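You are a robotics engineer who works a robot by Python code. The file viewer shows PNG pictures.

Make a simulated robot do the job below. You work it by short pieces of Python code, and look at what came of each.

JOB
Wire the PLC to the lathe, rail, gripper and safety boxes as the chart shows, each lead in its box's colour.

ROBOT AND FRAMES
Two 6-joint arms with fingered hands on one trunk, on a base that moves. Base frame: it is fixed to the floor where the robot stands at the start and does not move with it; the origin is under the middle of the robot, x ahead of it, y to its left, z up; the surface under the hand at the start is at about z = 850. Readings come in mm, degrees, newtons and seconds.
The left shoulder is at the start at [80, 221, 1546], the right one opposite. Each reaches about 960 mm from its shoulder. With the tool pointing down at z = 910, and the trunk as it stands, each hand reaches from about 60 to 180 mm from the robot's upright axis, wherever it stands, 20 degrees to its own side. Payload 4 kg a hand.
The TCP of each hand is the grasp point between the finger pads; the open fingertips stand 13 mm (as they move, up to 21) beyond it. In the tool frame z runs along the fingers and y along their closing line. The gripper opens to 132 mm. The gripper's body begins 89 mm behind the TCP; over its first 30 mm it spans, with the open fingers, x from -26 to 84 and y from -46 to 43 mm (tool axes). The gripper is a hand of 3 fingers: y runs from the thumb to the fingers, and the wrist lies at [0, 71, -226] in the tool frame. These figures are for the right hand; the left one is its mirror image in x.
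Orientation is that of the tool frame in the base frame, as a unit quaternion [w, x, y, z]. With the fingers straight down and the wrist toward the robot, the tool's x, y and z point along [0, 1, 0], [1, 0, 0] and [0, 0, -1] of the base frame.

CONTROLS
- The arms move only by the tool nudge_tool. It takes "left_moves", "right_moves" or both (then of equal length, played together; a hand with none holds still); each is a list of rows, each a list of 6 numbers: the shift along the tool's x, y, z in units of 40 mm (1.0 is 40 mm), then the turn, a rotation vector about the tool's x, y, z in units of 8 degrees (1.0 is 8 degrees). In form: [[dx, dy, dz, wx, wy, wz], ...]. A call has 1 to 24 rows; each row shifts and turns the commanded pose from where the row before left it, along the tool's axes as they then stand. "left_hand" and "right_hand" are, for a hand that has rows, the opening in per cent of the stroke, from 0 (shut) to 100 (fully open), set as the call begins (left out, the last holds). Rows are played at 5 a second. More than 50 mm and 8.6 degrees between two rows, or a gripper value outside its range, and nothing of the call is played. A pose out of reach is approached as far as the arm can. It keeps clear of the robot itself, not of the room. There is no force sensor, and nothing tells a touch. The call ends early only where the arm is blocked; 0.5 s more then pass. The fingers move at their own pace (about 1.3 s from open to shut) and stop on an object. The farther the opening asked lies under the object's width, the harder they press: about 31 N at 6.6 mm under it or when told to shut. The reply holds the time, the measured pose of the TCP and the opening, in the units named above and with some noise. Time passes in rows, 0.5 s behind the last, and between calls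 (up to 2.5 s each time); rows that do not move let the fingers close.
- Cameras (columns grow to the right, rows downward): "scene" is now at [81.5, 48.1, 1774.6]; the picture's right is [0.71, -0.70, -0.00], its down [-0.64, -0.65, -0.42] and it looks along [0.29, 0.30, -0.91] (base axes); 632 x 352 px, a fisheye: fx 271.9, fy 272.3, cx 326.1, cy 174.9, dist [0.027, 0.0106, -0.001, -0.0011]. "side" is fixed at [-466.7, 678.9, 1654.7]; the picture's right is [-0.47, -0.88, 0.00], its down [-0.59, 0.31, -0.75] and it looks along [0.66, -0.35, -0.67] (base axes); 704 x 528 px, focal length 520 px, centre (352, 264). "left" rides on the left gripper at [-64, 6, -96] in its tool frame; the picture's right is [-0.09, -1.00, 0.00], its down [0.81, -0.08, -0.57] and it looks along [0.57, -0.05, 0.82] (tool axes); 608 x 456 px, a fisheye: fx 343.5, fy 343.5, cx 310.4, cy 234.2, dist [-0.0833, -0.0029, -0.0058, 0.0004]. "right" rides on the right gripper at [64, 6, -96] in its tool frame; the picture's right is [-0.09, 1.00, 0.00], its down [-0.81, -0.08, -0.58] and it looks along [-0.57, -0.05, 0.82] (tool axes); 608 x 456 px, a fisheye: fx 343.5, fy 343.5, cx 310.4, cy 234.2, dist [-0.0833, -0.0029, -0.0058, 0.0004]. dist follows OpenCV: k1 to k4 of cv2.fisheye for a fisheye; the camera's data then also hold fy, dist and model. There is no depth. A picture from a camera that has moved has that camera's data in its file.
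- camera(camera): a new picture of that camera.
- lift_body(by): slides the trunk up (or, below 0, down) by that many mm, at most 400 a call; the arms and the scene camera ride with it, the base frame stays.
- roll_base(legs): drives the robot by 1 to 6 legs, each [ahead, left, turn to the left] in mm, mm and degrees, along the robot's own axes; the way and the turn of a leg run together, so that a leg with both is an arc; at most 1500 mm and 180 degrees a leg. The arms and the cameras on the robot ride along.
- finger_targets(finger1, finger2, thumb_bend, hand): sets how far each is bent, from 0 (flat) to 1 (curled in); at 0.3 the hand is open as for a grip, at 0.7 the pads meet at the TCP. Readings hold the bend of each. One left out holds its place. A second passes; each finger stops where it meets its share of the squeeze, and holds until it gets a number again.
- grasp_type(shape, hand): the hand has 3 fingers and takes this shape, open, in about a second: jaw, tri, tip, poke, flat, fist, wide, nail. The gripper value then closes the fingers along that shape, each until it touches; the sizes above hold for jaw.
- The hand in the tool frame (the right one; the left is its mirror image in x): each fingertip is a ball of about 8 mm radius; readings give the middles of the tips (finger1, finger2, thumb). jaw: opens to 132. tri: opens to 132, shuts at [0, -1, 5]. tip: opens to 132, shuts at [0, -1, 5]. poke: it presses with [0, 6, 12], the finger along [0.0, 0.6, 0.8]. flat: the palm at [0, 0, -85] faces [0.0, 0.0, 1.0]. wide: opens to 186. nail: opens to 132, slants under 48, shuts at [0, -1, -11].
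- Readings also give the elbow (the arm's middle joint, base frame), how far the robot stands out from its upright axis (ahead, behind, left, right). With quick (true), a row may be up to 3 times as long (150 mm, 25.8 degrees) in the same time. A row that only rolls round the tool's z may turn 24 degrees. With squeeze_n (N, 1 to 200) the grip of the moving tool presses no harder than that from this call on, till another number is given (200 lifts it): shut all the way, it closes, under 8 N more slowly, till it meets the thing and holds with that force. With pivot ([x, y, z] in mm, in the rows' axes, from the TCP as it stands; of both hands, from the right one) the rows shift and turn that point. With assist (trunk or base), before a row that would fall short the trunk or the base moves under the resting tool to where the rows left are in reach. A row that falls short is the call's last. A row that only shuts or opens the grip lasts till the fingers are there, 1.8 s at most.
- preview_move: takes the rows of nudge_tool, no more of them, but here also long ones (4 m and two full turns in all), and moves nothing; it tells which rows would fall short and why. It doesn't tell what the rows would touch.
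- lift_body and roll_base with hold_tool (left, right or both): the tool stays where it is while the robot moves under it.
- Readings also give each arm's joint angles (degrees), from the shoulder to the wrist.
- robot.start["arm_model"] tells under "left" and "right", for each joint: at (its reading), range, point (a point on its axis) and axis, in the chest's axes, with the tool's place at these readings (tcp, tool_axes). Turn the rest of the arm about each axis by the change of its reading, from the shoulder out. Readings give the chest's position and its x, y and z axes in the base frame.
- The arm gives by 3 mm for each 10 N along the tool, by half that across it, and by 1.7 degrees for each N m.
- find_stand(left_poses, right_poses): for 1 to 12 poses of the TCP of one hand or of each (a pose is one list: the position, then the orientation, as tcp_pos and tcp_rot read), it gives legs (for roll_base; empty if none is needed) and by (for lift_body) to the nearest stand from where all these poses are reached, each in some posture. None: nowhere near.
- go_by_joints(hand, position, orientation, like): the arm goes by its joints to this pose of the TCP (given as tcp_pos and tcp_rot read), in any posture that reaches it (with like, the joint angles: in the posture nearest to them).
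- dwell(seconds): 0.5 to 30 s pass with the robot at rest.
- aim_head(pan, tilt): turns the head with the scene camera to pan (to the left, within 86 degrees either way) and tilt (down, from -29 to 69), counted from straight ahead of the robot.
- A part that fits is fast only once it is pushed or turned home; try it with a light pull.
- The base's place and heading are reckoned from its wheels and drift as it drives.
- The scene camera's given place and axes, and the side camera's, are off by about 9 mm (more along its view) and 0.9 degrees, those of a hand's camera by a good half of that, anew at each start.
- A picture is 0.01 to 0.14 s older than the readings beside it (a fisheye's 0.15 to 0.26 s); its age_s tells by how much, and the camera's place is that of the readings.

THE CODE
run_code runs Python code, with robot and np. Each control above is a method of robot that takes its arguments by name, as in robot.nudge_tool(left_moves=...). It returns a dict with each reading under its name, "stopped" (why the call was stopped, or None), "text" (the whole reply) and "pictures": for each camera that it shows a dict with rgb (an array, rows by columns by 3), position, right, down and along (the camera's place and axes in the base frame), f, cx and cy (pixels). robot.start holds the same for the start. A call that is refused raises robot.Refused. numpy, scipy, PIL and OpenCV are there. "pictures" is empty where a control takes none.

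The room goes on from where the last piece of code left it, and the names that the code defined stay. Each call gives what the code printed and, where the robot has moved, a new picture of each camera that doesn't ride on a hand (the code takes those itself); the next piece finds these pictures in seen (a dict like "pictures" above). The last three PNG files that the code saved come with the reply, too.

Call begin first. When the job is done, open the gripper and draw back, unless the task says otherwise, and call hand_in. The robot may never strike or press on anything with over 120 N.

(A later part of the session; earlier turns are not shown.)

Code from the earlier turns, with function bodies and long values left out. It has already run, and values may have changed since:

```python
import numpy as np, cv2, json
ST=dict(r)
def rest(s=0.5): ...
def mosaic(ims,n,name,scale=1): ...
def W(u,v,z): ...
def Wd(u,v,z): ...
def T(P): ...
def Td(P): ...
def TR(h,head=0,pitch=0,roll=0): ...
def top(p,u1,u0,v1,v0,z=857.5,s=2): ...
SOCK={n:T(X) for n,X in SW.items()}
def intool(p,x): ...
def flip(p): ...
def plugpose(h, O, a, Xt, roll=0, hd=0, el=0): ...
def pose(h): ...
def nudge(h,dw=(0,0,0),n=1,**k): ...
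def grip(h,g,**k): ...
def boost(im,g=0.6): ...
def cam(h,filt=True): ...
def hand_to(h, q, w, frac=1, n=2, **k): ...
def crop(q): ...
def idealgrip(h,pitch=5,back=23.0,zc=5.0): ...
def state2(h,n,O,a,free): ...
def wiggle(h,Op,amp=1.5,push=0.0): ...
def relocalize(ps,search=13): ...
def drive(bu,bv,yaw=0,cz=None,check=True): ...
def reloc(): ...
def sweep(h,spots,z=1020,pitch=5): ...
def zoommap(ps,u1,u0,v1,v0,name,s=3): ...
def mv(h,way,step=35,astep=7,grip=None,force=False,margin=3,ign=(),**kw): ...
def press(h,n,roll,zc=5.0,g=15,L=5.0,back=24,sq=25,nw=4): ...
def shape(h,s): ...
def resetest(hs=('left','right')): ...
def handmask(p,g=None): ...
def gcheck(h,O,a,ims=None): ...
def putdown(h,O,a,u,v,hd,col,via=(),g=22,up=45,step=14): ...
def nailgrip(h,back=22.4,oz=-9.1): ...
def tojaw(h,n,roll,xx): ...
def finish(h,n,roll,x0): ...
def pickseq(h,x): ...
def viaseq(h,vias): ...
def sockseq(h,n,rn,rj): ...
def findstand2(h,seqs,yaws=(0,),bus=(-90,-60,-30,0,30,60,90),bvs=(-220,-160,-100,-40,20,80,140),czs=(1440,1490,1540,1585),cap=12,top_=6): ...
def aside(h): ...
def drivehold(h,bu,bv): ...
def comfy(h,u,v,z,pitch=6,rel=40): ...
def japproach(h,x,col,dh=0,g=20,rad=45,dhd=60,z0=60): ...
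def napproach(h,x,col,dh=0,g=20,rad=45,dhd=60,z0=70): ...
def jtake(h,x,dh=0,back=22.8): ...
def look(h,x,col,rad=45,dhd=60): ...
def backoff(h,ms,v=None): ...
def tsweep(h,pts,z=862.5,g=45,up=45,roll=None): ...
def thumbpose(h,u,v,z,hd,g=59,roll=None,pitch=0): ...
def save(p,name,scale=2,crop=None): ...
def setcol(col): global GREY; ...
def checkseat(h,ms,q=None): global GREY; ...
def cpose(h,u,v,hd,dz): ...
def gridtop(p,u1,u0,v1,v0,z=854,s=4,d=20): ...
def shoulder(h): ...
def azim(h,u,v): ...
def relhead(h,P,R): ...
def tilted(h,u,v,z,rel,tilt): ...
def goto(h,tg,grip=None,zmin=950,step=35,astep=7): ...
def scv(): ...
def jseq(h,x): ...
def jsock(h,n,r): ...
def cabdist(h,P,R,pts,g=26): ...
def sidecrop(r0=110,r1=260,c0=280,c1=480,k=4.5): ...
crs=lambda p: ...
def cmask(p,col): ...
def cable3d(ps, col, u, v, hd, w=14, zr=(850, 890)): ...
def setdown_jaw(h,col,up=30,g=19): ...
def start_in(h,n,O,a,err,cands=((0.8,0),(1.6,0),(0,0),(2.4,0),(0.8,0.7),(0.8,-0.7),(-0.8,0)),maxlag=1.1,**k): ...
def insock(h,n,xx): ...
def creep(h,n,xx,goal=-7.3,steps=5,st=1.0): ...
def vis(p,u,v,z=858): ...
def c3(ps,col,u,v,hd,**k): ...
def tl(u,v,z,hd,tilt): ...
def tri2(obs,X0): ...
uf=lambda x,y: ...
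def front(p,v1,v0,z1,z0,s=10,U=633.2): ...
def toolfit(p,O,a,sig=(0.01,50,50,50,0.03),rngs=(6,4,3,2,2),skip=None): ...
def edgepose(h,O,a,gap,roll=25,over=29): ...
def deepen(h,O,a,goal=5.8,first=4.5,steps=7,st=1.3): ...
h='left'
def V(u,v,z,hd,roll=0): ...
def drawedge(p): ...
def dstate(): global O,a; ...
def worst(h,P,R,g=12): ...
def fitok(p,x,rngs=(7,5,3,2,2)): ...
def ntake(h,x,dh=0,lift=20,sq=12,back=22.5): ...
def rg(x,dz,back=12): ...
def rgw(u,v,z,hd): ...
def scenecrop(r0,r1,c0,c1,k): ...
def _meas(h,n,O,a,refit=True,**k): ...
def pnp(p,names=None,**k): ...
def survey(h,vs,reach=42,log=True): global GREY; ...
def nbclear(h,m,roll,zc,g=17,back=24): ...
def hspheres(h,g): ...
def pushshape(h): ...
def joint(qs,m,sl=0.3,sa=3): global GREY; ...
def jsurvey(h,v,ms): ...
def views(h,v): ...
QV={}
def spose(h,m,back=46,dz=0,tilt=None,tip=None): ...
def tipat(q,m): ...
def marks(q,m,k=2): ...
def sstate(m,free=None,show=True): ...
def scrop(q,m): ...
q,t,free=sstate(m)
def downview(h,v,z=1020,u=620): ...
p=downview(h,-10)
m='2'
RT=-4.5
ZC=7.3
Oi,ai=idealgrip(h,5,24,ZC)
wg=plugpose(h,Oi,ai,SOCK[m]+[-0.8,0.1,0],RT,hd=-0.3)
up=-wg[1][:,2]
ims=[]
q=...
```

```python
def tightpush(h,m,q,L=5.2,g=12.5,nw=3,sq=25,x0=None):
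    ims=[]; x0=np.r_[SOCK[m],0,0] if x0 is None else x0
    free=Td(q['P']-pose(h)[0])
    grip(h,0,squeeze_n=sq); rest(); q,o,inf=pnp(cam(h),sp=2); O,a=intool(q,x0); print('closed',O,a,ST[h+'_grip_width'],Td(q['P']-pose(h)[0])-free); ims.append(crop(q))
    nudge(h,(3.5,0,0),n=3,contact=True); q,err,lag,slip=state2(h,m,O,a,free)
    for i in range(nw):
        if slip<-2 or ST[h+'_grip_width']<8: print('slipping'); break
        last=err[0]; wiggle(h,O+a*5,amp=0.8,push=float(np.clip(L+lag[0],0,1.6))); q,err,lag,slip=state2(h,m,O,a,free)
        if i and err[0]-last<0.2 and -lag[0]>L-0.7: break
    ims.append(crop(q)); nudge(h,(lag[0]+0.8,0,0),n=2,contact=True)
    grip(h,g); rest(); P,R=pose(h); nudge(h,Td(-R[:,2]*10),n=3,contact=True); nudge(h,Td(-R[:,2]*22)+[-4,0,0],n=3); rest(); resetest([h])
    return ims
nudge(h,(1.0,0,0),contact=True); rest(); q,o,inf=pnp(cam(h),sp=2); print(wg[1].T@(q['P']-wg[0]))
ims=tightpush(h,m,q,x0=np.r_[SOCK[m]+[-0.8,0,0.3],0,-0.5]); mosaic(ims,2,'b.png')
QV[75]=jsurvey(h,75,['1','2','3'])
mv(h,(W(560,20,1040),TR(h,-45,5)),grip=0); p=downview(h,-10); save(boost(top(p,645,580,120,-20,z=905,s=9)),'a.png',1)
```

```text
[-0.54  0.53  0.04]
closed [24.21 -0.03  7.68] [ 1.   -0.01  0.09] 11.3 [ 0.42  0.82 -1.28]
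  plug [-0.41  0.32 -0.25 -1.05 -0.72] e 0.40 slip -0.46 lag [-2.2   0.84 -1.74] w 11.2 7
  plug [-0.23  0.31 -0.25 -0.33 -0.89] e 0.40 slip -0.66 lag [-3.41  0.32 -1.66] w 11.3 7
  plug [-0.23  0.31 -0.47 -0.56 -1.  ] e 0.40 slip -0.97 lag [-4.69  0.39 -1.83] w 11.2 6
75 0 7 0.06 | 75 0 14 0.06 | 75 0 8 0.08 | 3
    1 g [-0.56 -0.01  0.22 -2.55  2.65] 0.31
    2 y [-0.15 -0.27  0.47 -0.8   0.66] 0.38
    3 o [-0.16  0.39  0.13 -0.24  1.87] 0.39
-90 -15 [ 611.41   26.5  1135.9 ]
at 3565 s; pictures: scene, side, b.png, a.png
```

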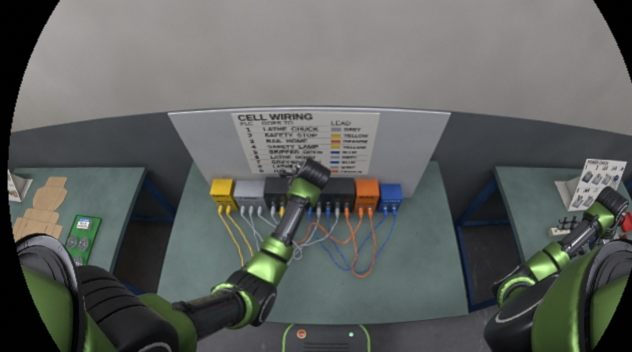

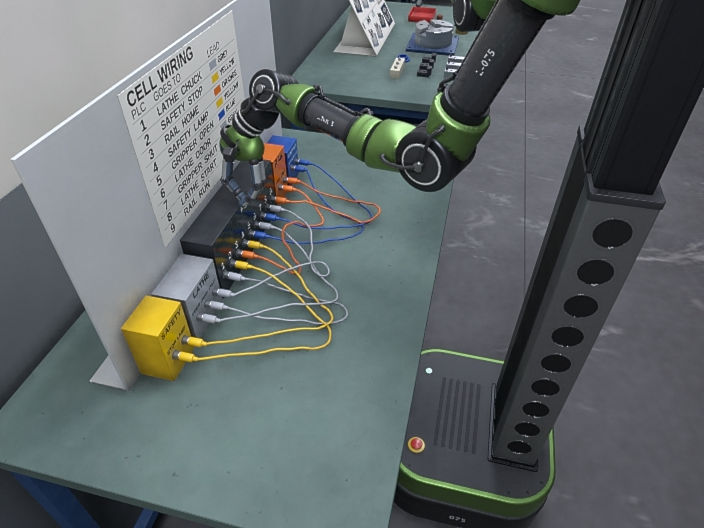

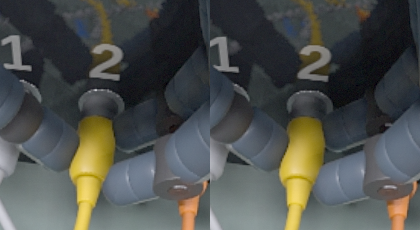

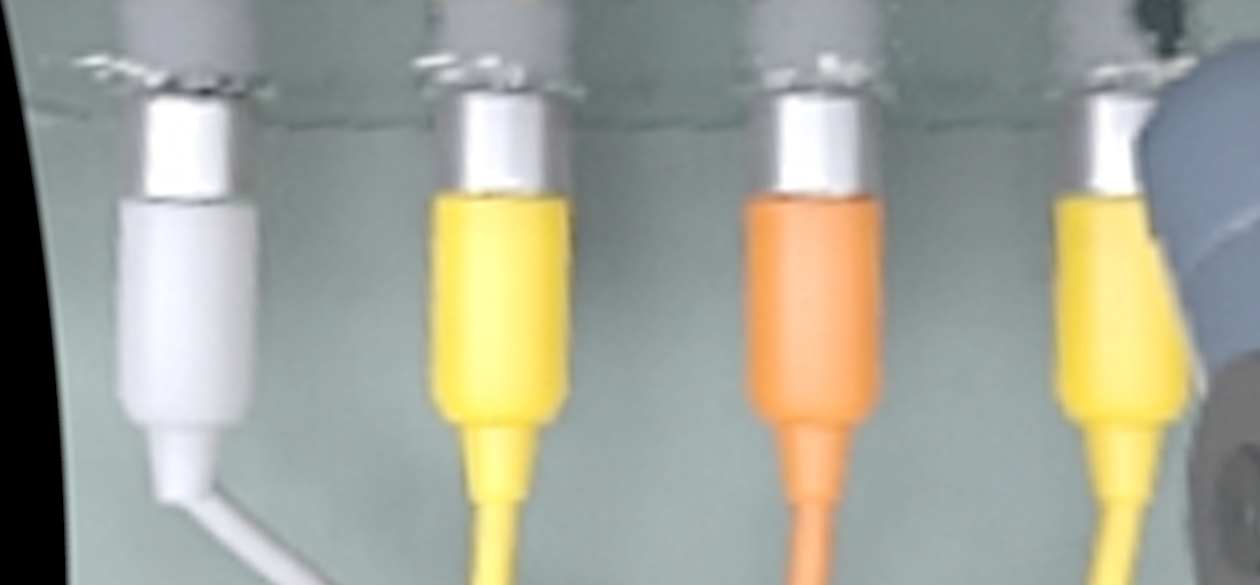

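```python
setcol('g'); mv(h,[(W(560,60,1030),TR(h,-40,6)),(W(570,110,970),TR(h,0,8))],grip=15)
q,xx,ims=press(h,'1',-17,zc=5.3,L=5.8,nw=2); nudge(h,(-12,0,22),n=2)
QV[110]=jsurvey(h,115,['START','1','2'])
mv(h,(W(560,40,1040),TR(h,-45,5)),grip=0); p=downview(h,0); save(boost(top(p,645,580,130,-20,z=905,s=9)),'a.png',1)
```

```text
before 1 [-1.68  0.26 -0.05 -0.26  0.06] 0.51 6
at grip, off [-0.16 -0.22 -0.16]
closed [22.48 -0.87  6.81] [1.   0.   0.09] 12.1 [-0.06 -0.15 -0.21]
  plug [-0.77  1.3  -0.23 -0.44 -0.04] e 0.19 slip 0.50 lag [-3.11 -0.16 -0.34] w 12.1 7
  plug [-0.44  1.2  -0.47 -0.24 -0.37] e 0.17 slip 0.30 lag [-4.56 -0.3  -0.46] w 12.4 7
  plug [-0.42  1.37 -0.59  0.13 -0.39] e 0.16 slip 0.10 lag [-5.57 -0.38 -0.57] w 12.4 7
after 1 [-0.75  0.16 -0.03 -0.19  0.04] 0.4
115 0 11 0.06 | 115 0 14 0.06 | 115 0 8 0.05 | 3
    START g [-0.53  0.13  0.38 -0.65 -1.81] 0.24
    1 g [-0.35  0.17  0.3  -1.47  0.91] 0.34
    2 y [ 0.05  0.55  0.29 -0.87  1.03] 0.39
-90 -15 [ 611.81   37.29 1136.15]
at 3601 s; pictures: scene, side, a.png
```

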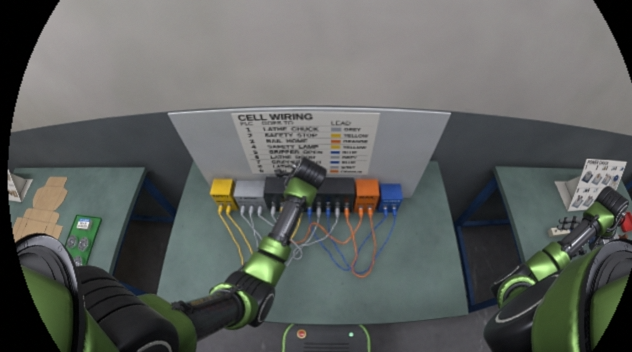

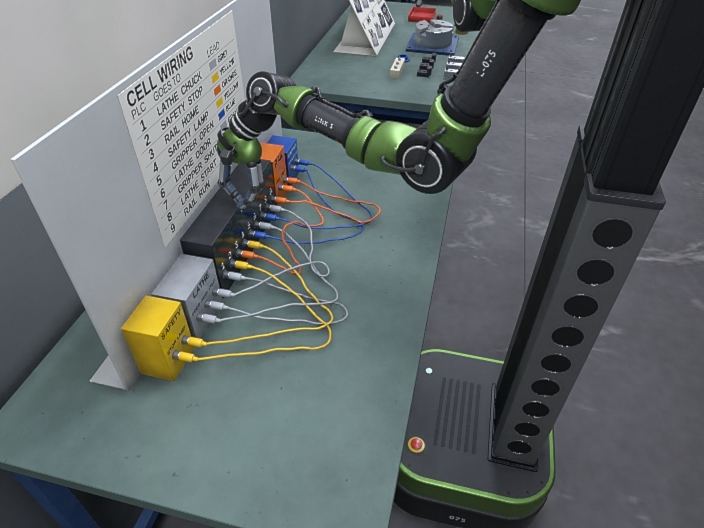

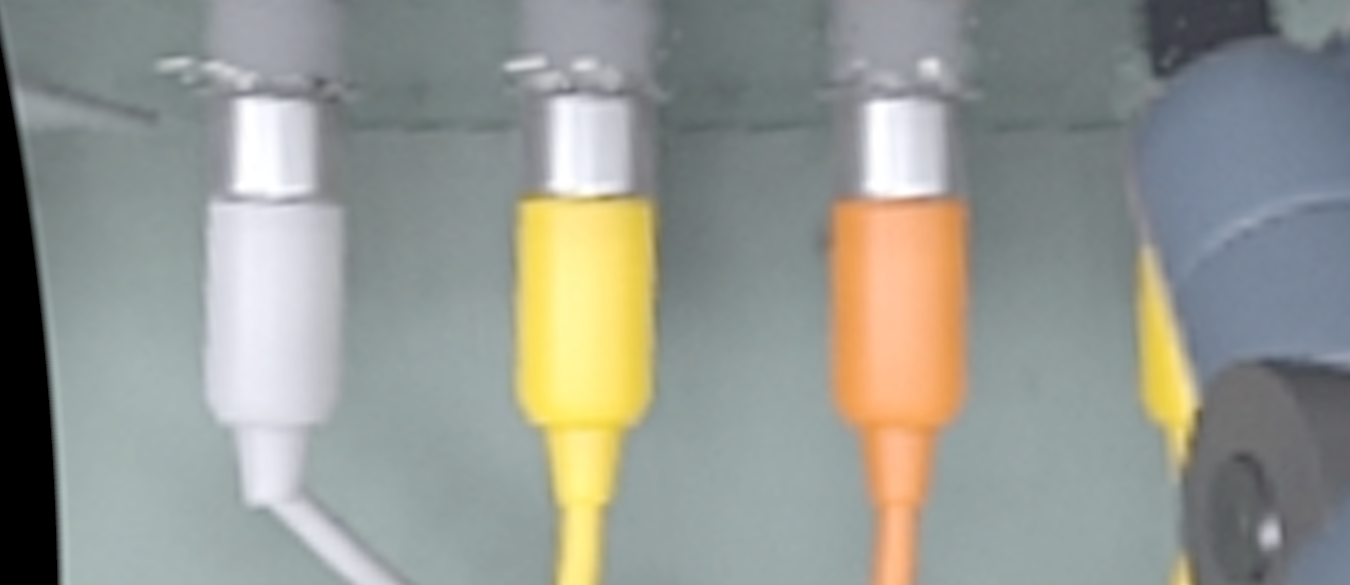

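```python
rows=[]
for v in (-105,-175,-245):
    p=downview(h,v)
    if p is not None: rows.append(boost(top(p,642,582,v+125,v-5,z=905,s=9)))
mosaic(rows,1,'a.png')
```

```text
-90 -15 [ 611.46  -68.31 1136.21]
-90 -15 [ 611.09 -138.83 1136.36]
-90 -15 [ 609.96 -208.8  1135.66]
at 3606 s; pictures: scene, side, a.png
```

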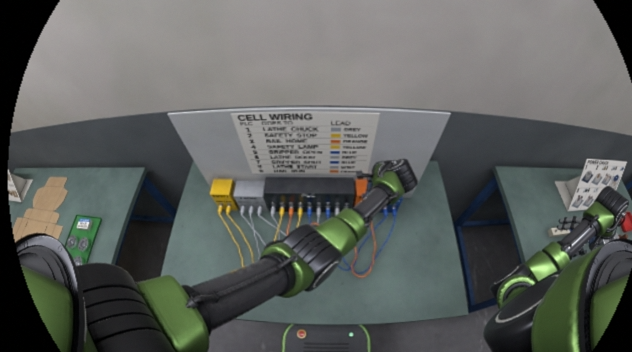

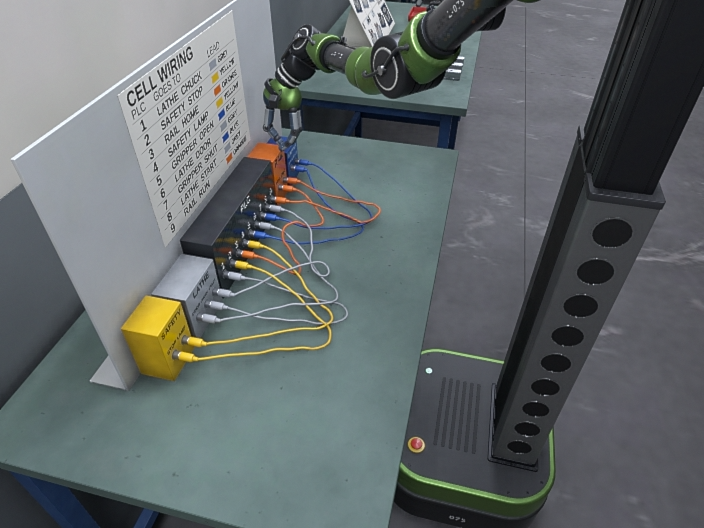

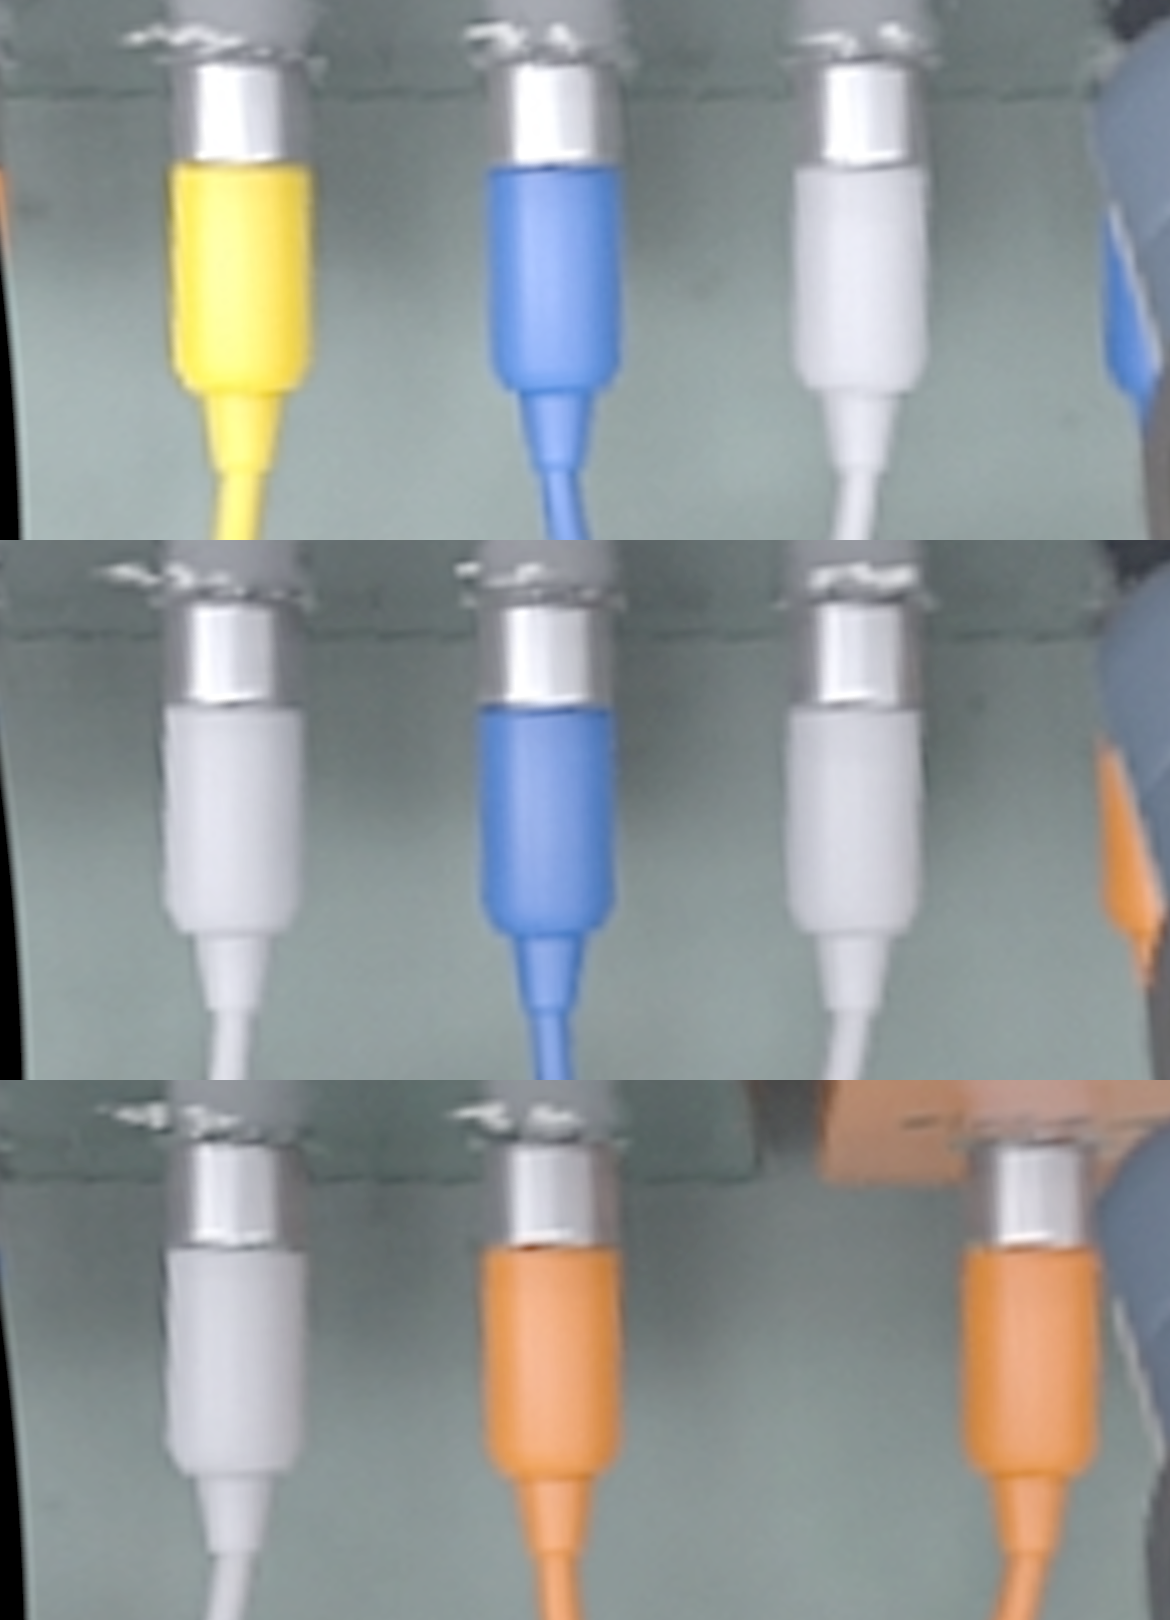

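```python
mv(h,(W(520,-100,1050),TR(h,-50,8)))
drive(45,-215,0,1585); rest(); mv(h,(W(530,-150,1025),TR(h,-15,14)),grip=100); rest(); relocalize([cam(h)])
mv(h,(W(560,-220,1040),TR(h,-60,5)),grip=0); rows=[]
for v in (-335,-395):
    p=downview(h,v)
    if p is not None: rows.append(boost(top(p,642,582,v+125,v-5,z=905,s=9)))
if rows: mosaic(rows,1,'a.png')
mv(h,(W(540,-300,1045),TR(h,-60,8)))
psR=sweep(h,[(480,-330),(470,-230),(400,-250),(470,-130),(400,-120),(470,-20),(400,0),(470,90),(400,120)],z=1060)
zoommap(psR,650,320,200,-420,'b.png',s=2.8)
```

```text
base [  45.31 -211.3    -0.37 1583.4 ]
reloc [12] [ 1.06 -0.5 ] -0.03 rms 0.42
reloc [12] [ 0.   -0.02] 0.0 rms 0.42
-90 -15 [ 610.81 -297.9  1136.26]
-90 -15 [ 611.62 -358.71 1135.66]
at 3640 s; pictures: scene, side, a.png, b.png
```

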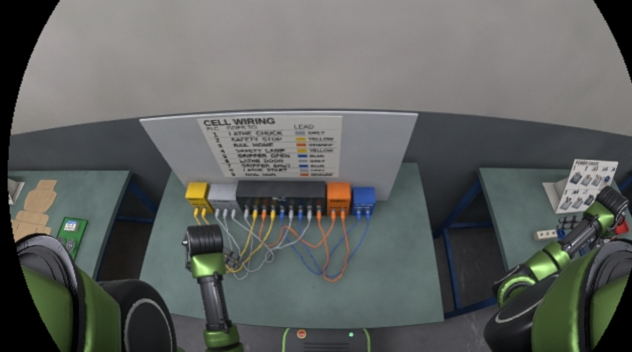

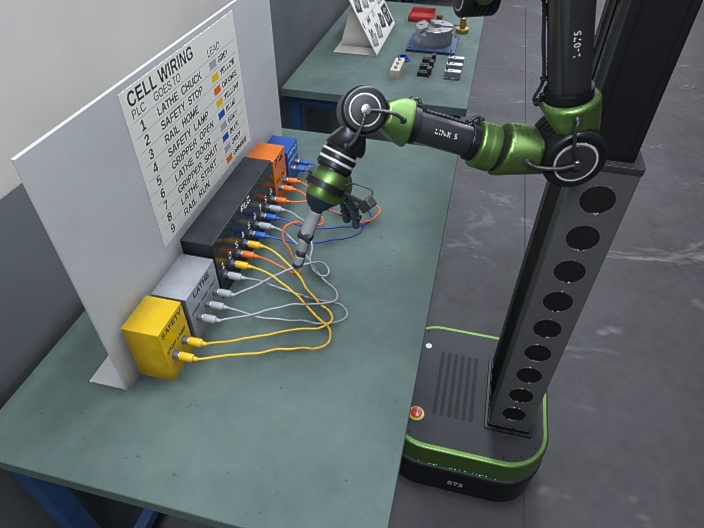

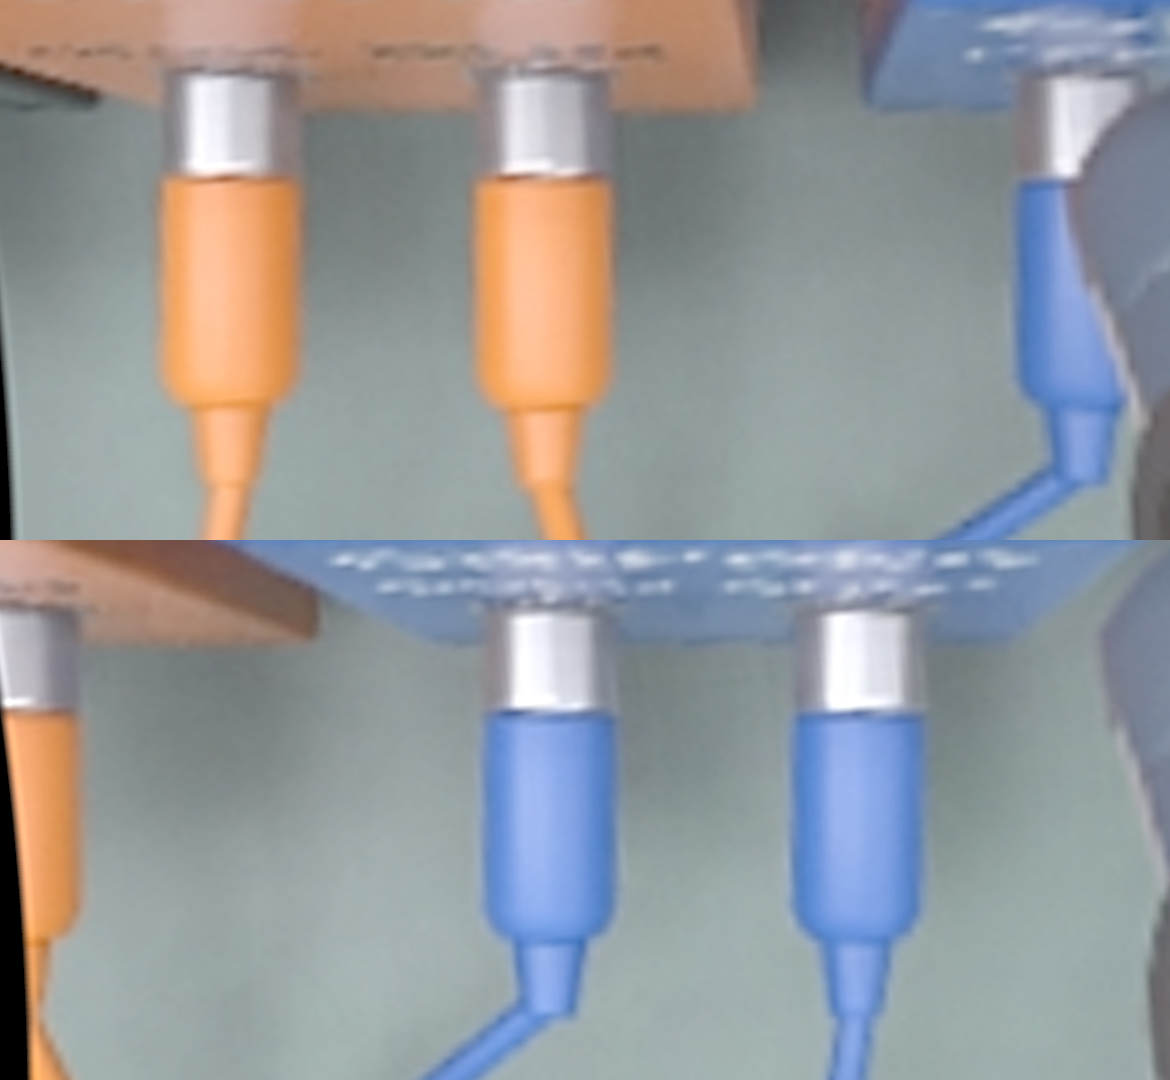

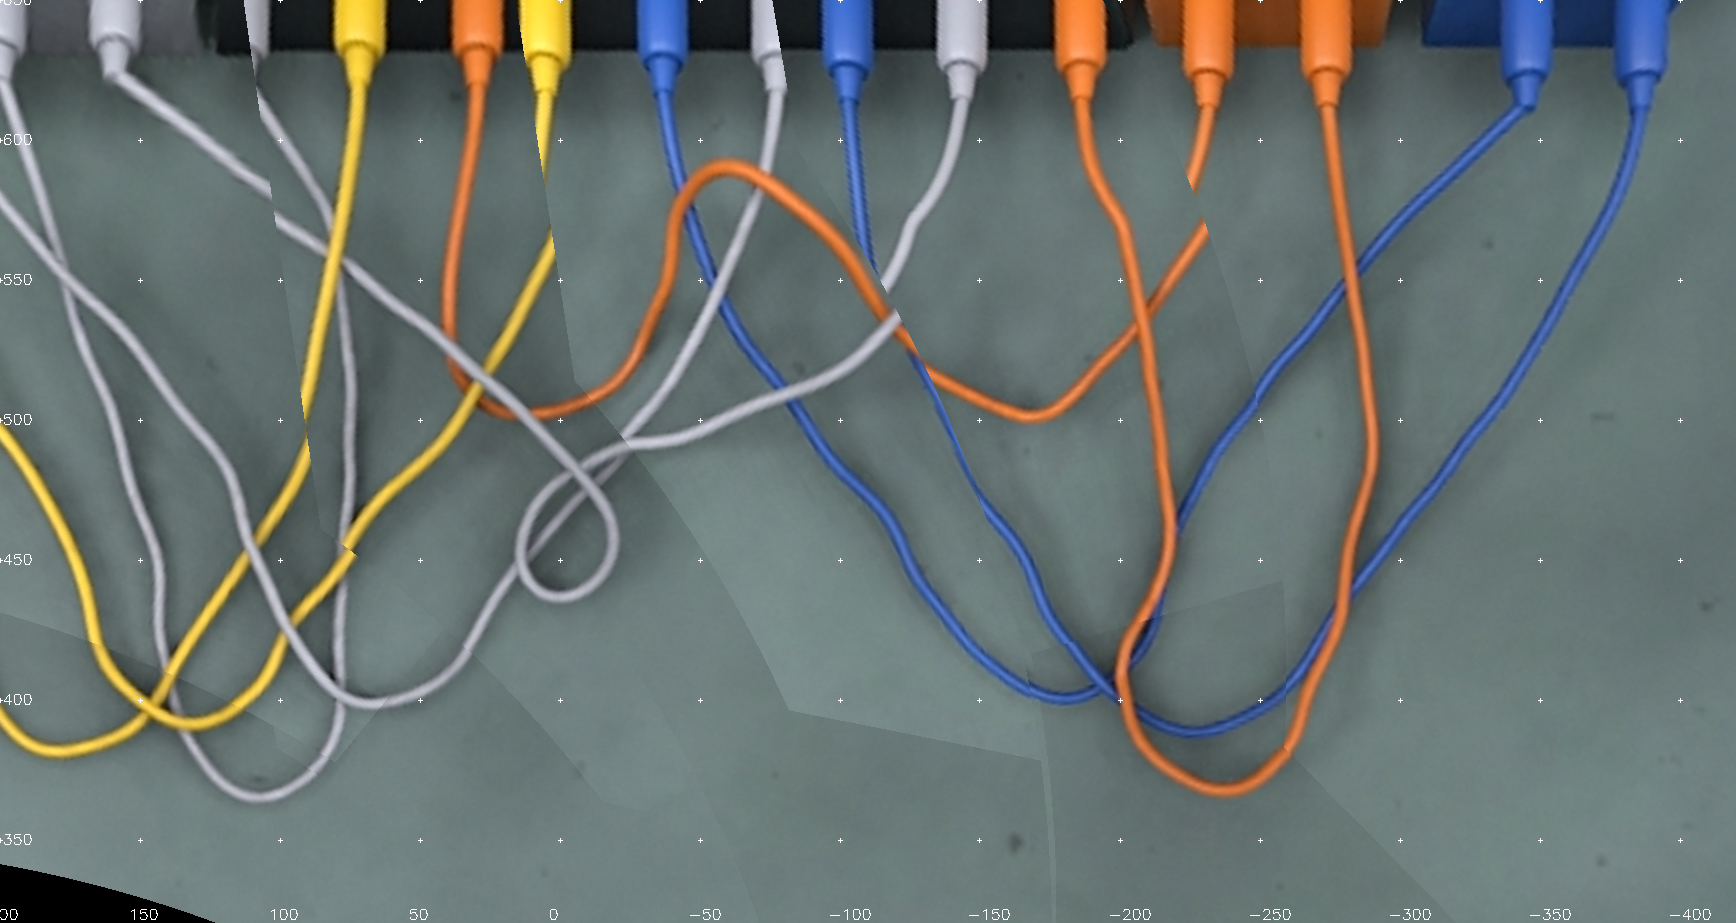

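```python
mv(h,(W(500,20,1060),TR(h,-25,10)))
drive(40,125,0,1585); rest(); mv(h,(W(530,260,1025),TR(h,-15,14)),grip=100); rest(); relocalize([cam(h)])
mv(h,(W(560,230,1040),TR(h,-60,5)),grip=0); rows=[]
for v in (225,135,60):
    p=downview(h,v)
    if p is not None: rows.append(boost(top(p,642,582,v+125,v-5,z=905,s=9)))
if rows: mosaic(rows,1,'a.png')
mv(h,(W(520,120,1060),TR(h,-50,8)))
p=cam('scene'); save(front(p,230,-300,1330,1000,s=2.2,U=703),'b.png',1)
```

```text
base [  43.79  122.51    0.76 1584.3 ]
reloc [10] [1.81 4.58] 0.19 rms 0.17
reloc [10] [0.03 0.  ] 0.0 rms 0.15
-90 -15 [ 611.13  261.29 1136.36]
-90 -15 [ 611.84  171.21 1136.67]
-90 -15 [ 610.91   97.21 1135.38]
at 3660 s; pictures: scene, side, a.png, b.png
```

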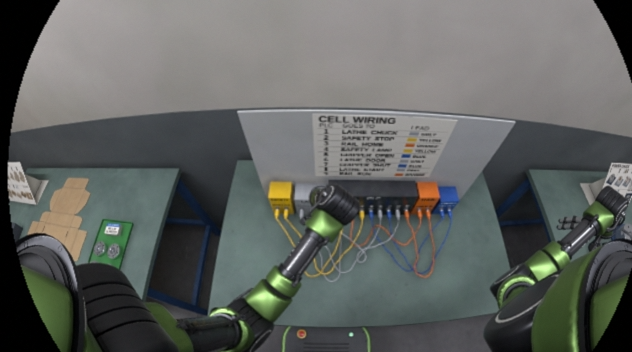

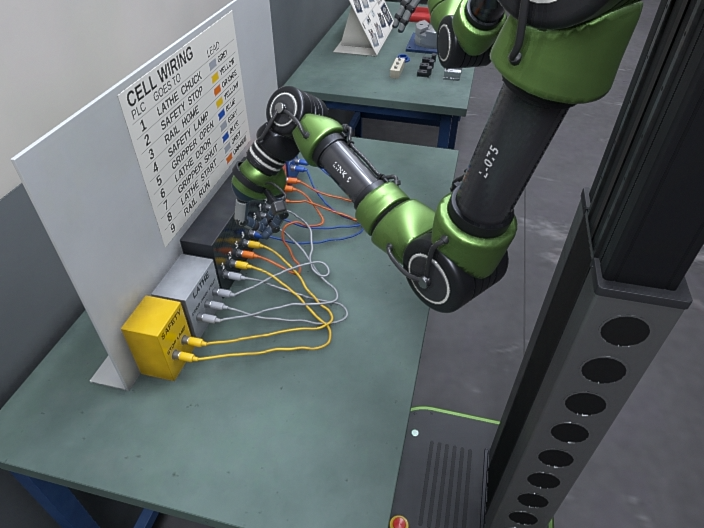

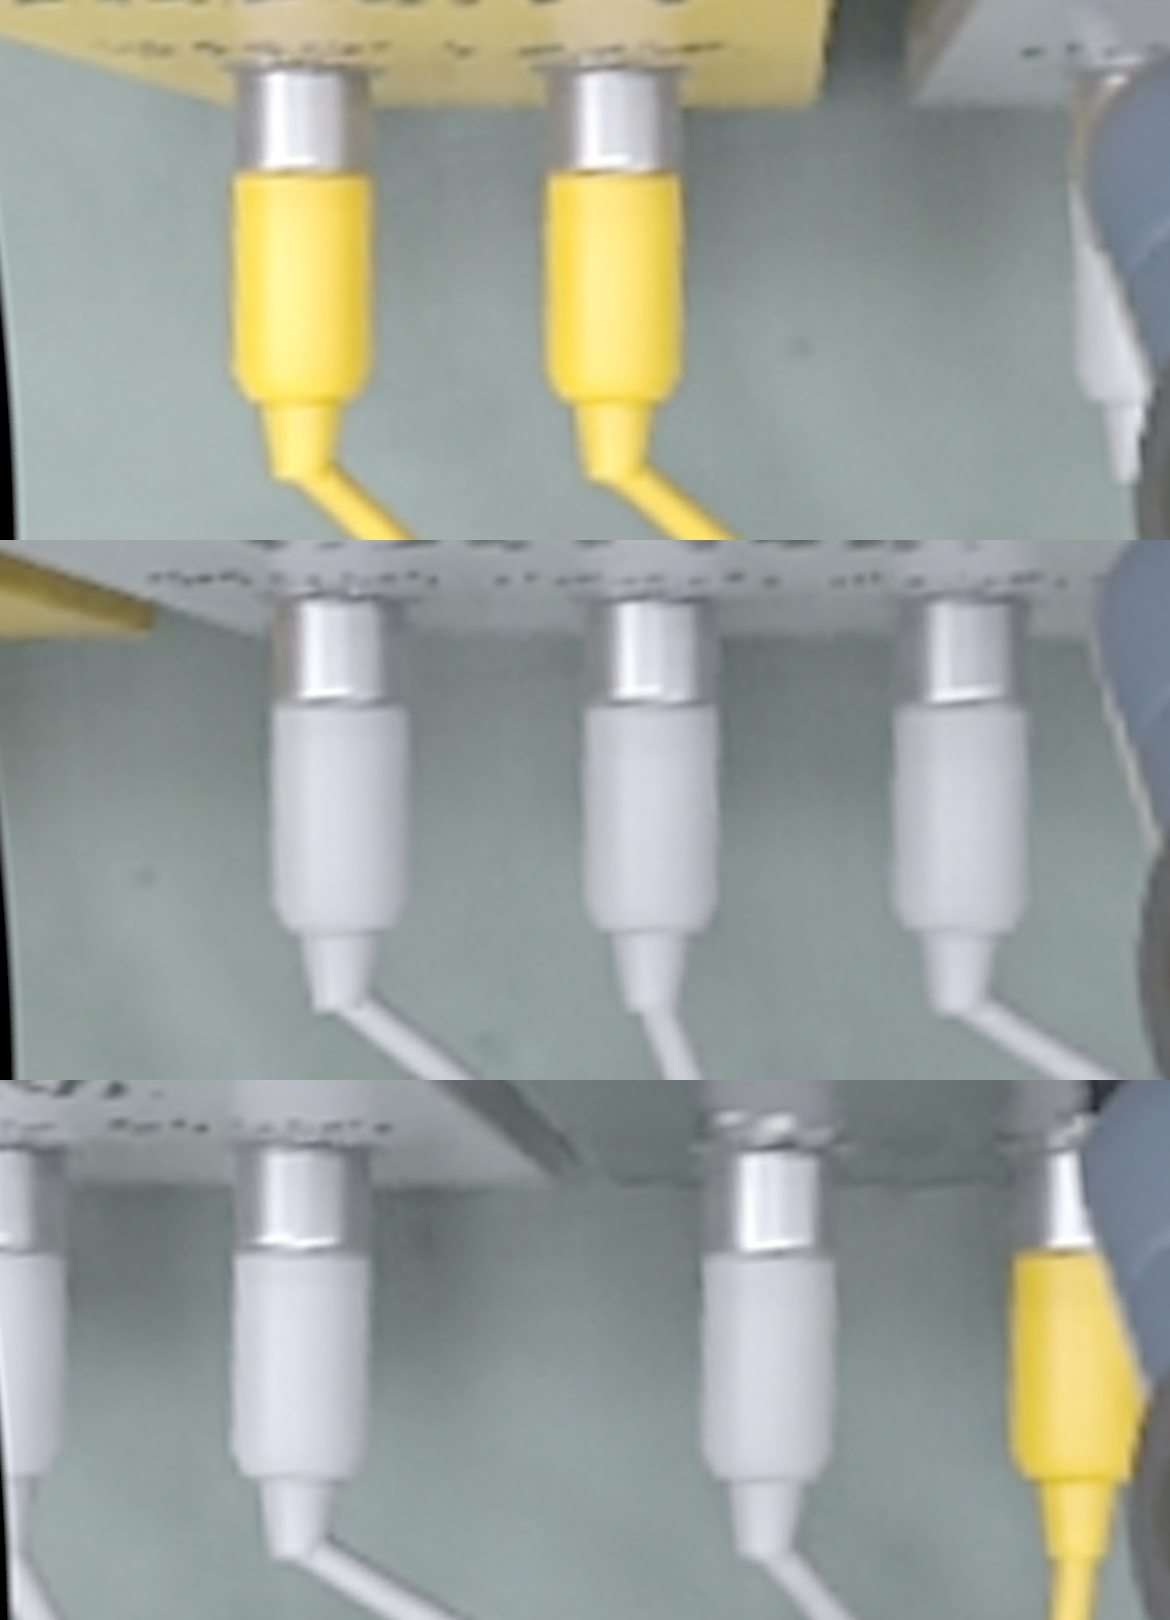

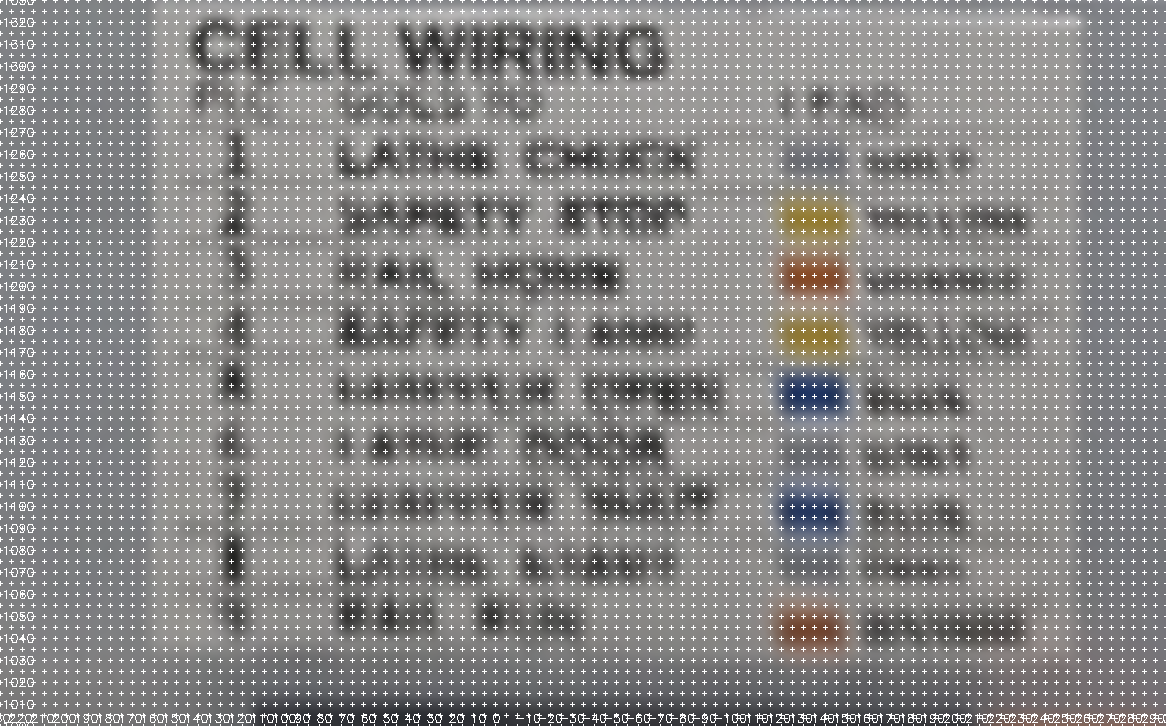

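```python
r = robot.dwell(seconds=0.5)
print(r['text'])
```

```text
clock: 3660.5
left_tcp_pos: [256.7, 471.9, 1061.3]
left_tcp_rot: [0.001, 0.997, -0.015, 0.072]
left_grip_width: 0.0
left_shape: jaw
left_bend: [0.73, 0.73, 0.75]
left_fingertips: [[-12.5, 0.1, 3.0], [12.1, -0.2, 3.4], [0.8, -1.5, 1.1]]
left_joint angles: [-36.7, 4.4, 0.0, 104.0, -36.7, -89.5, -106.7]
left_elbow: [-107.3, 330.8, 1214.9]
right_tcp_pos: [752.1, -170.7, 1198.6]
right_tcp_rot: [0.132, -0.113, 0.985, 0.02]
right_grip_width: 131.5
right_shape: jaw
right_bend: [0.3, 0.3, 0.3]
right_fingertips: [[11.8, 74.1, 5.3], [-12.3, 73.4, 5.4], [-0.1, -75.5, 3.3]]
right_joint angles: [64.2, 30.6, 0.0, 89.2, -27.5, -87.1, -119.9]
right_elbow: [368.3, -30.9, 1283.5]
trunk travel left (down, up): [-837.0, 3.0]
robot x, y, heading: [-60.8, 115.8, 48.9]
stands out: [524.0, 290.0, 318.0, 876.0]
chest position: [-59.8, 114.0, 1583.3]
chest axes: [[0.661, 0.7504, -0.0016], [-0.7504, 0.661, 0.0017], [0.0023, 0.0, 1.0]]
head pan, tilt: [0.1, 55.0]
at 3660 s; pictures: scene, side
```

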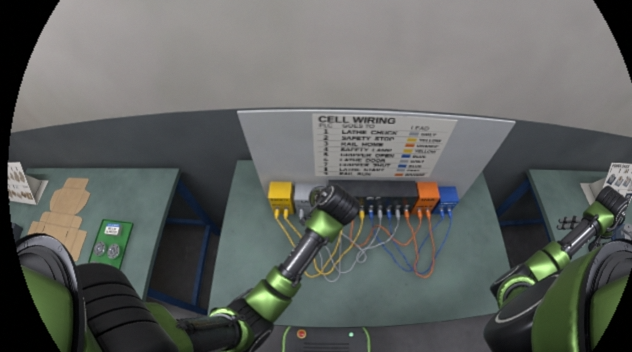

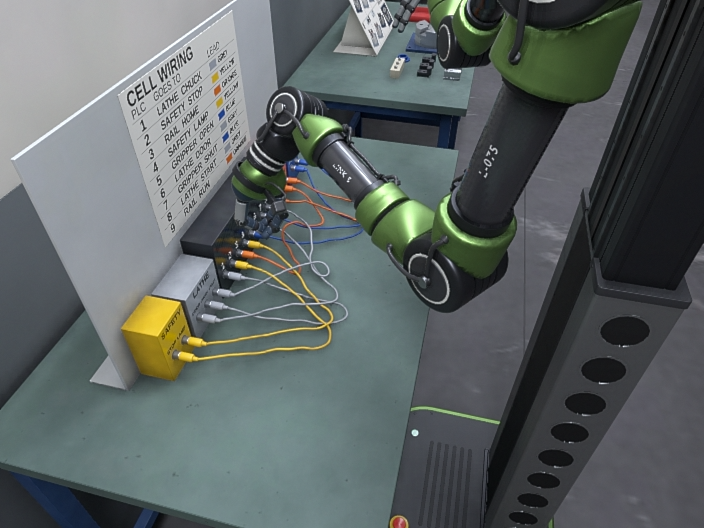

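```python
aside('left')
r = grip('left',100)
r = robot.dwell(seconds=2)
print(r['text'])
```

```text
clock: 3668.5
left_tcp_pos: [-447.4, 890.7, 1197.4]
left_tcp_rot: [-0.088, 0.736, 0.664, 0.099]
left_grip_width: 131.7
left_shape: jaw
left_bend: [0.3, 0.3, 0.3]
left_fingertips: [[-12.2, 73.6, 5.1], [11.6, 73.5, 5.0], [-0.3, -75.3, 4.4]]
left_joint angles: [64.2, 31.4, 0.0, 87.5, -27.6, -86.2, -119.5]
left_elbow: [-264.2, 530.4, 1279.8]
right_tcp_pos: [751.7, -169.4, 1197.6]
right_tcp_rot: [0.132, -0.114, 0.985, 0.019]
right_grip_width: 131.5
right_shape: jaw
right_bend: [0.3, 0.3, 0.3]
right_fingertips: [[11.8, 74.1, 5.3], [-12.3, 73.4, 5.4], [-0.1, -75.5, 3.3]]
right_joint angles: [64.2, 30.7, 0.0, 88.9, -27.5, -87.0, -119.9]
right_elbow: [370.4, -33.3, 1281.1]
trunk travel left (down, up): [-837.0, 3.0]
robot x, y, heading: [-60.8, 115.8, 48.9]
stands out: [394.0, 290.0, 880.0, 875.0]
chest position: [-60.8, 116.7, 1584.1]
chest axes: [[0.661, 0.7504, -0.0017], [-0.7504, 0.661, 0.0], [0.0011, 0.0013, 1.0]]
head pan, tilt: [0.1, 55.0]
at 3669 s; pictures: scene, side
```

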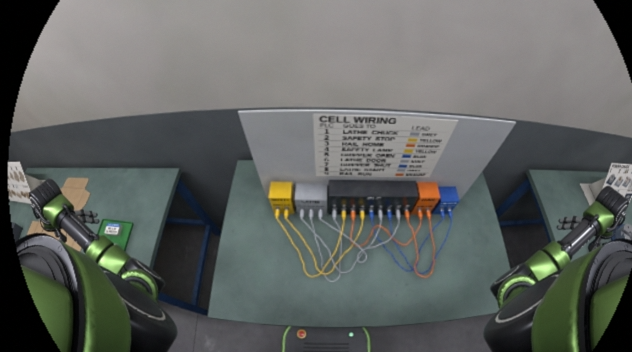

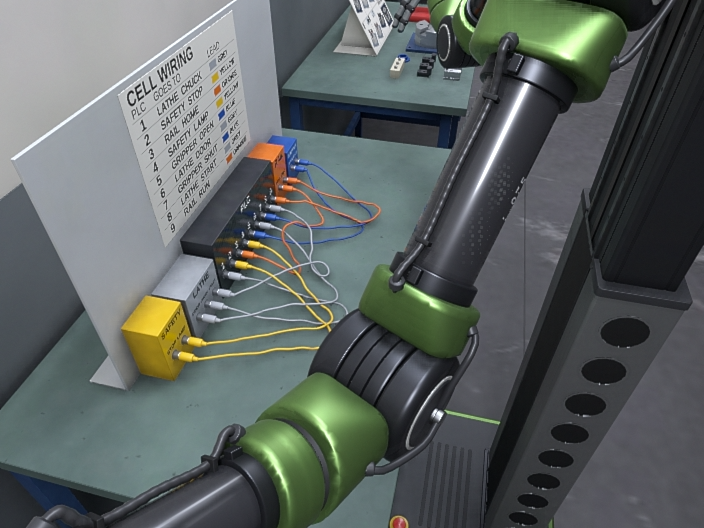

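Request:
hand_in()

```text
Handed in.
```

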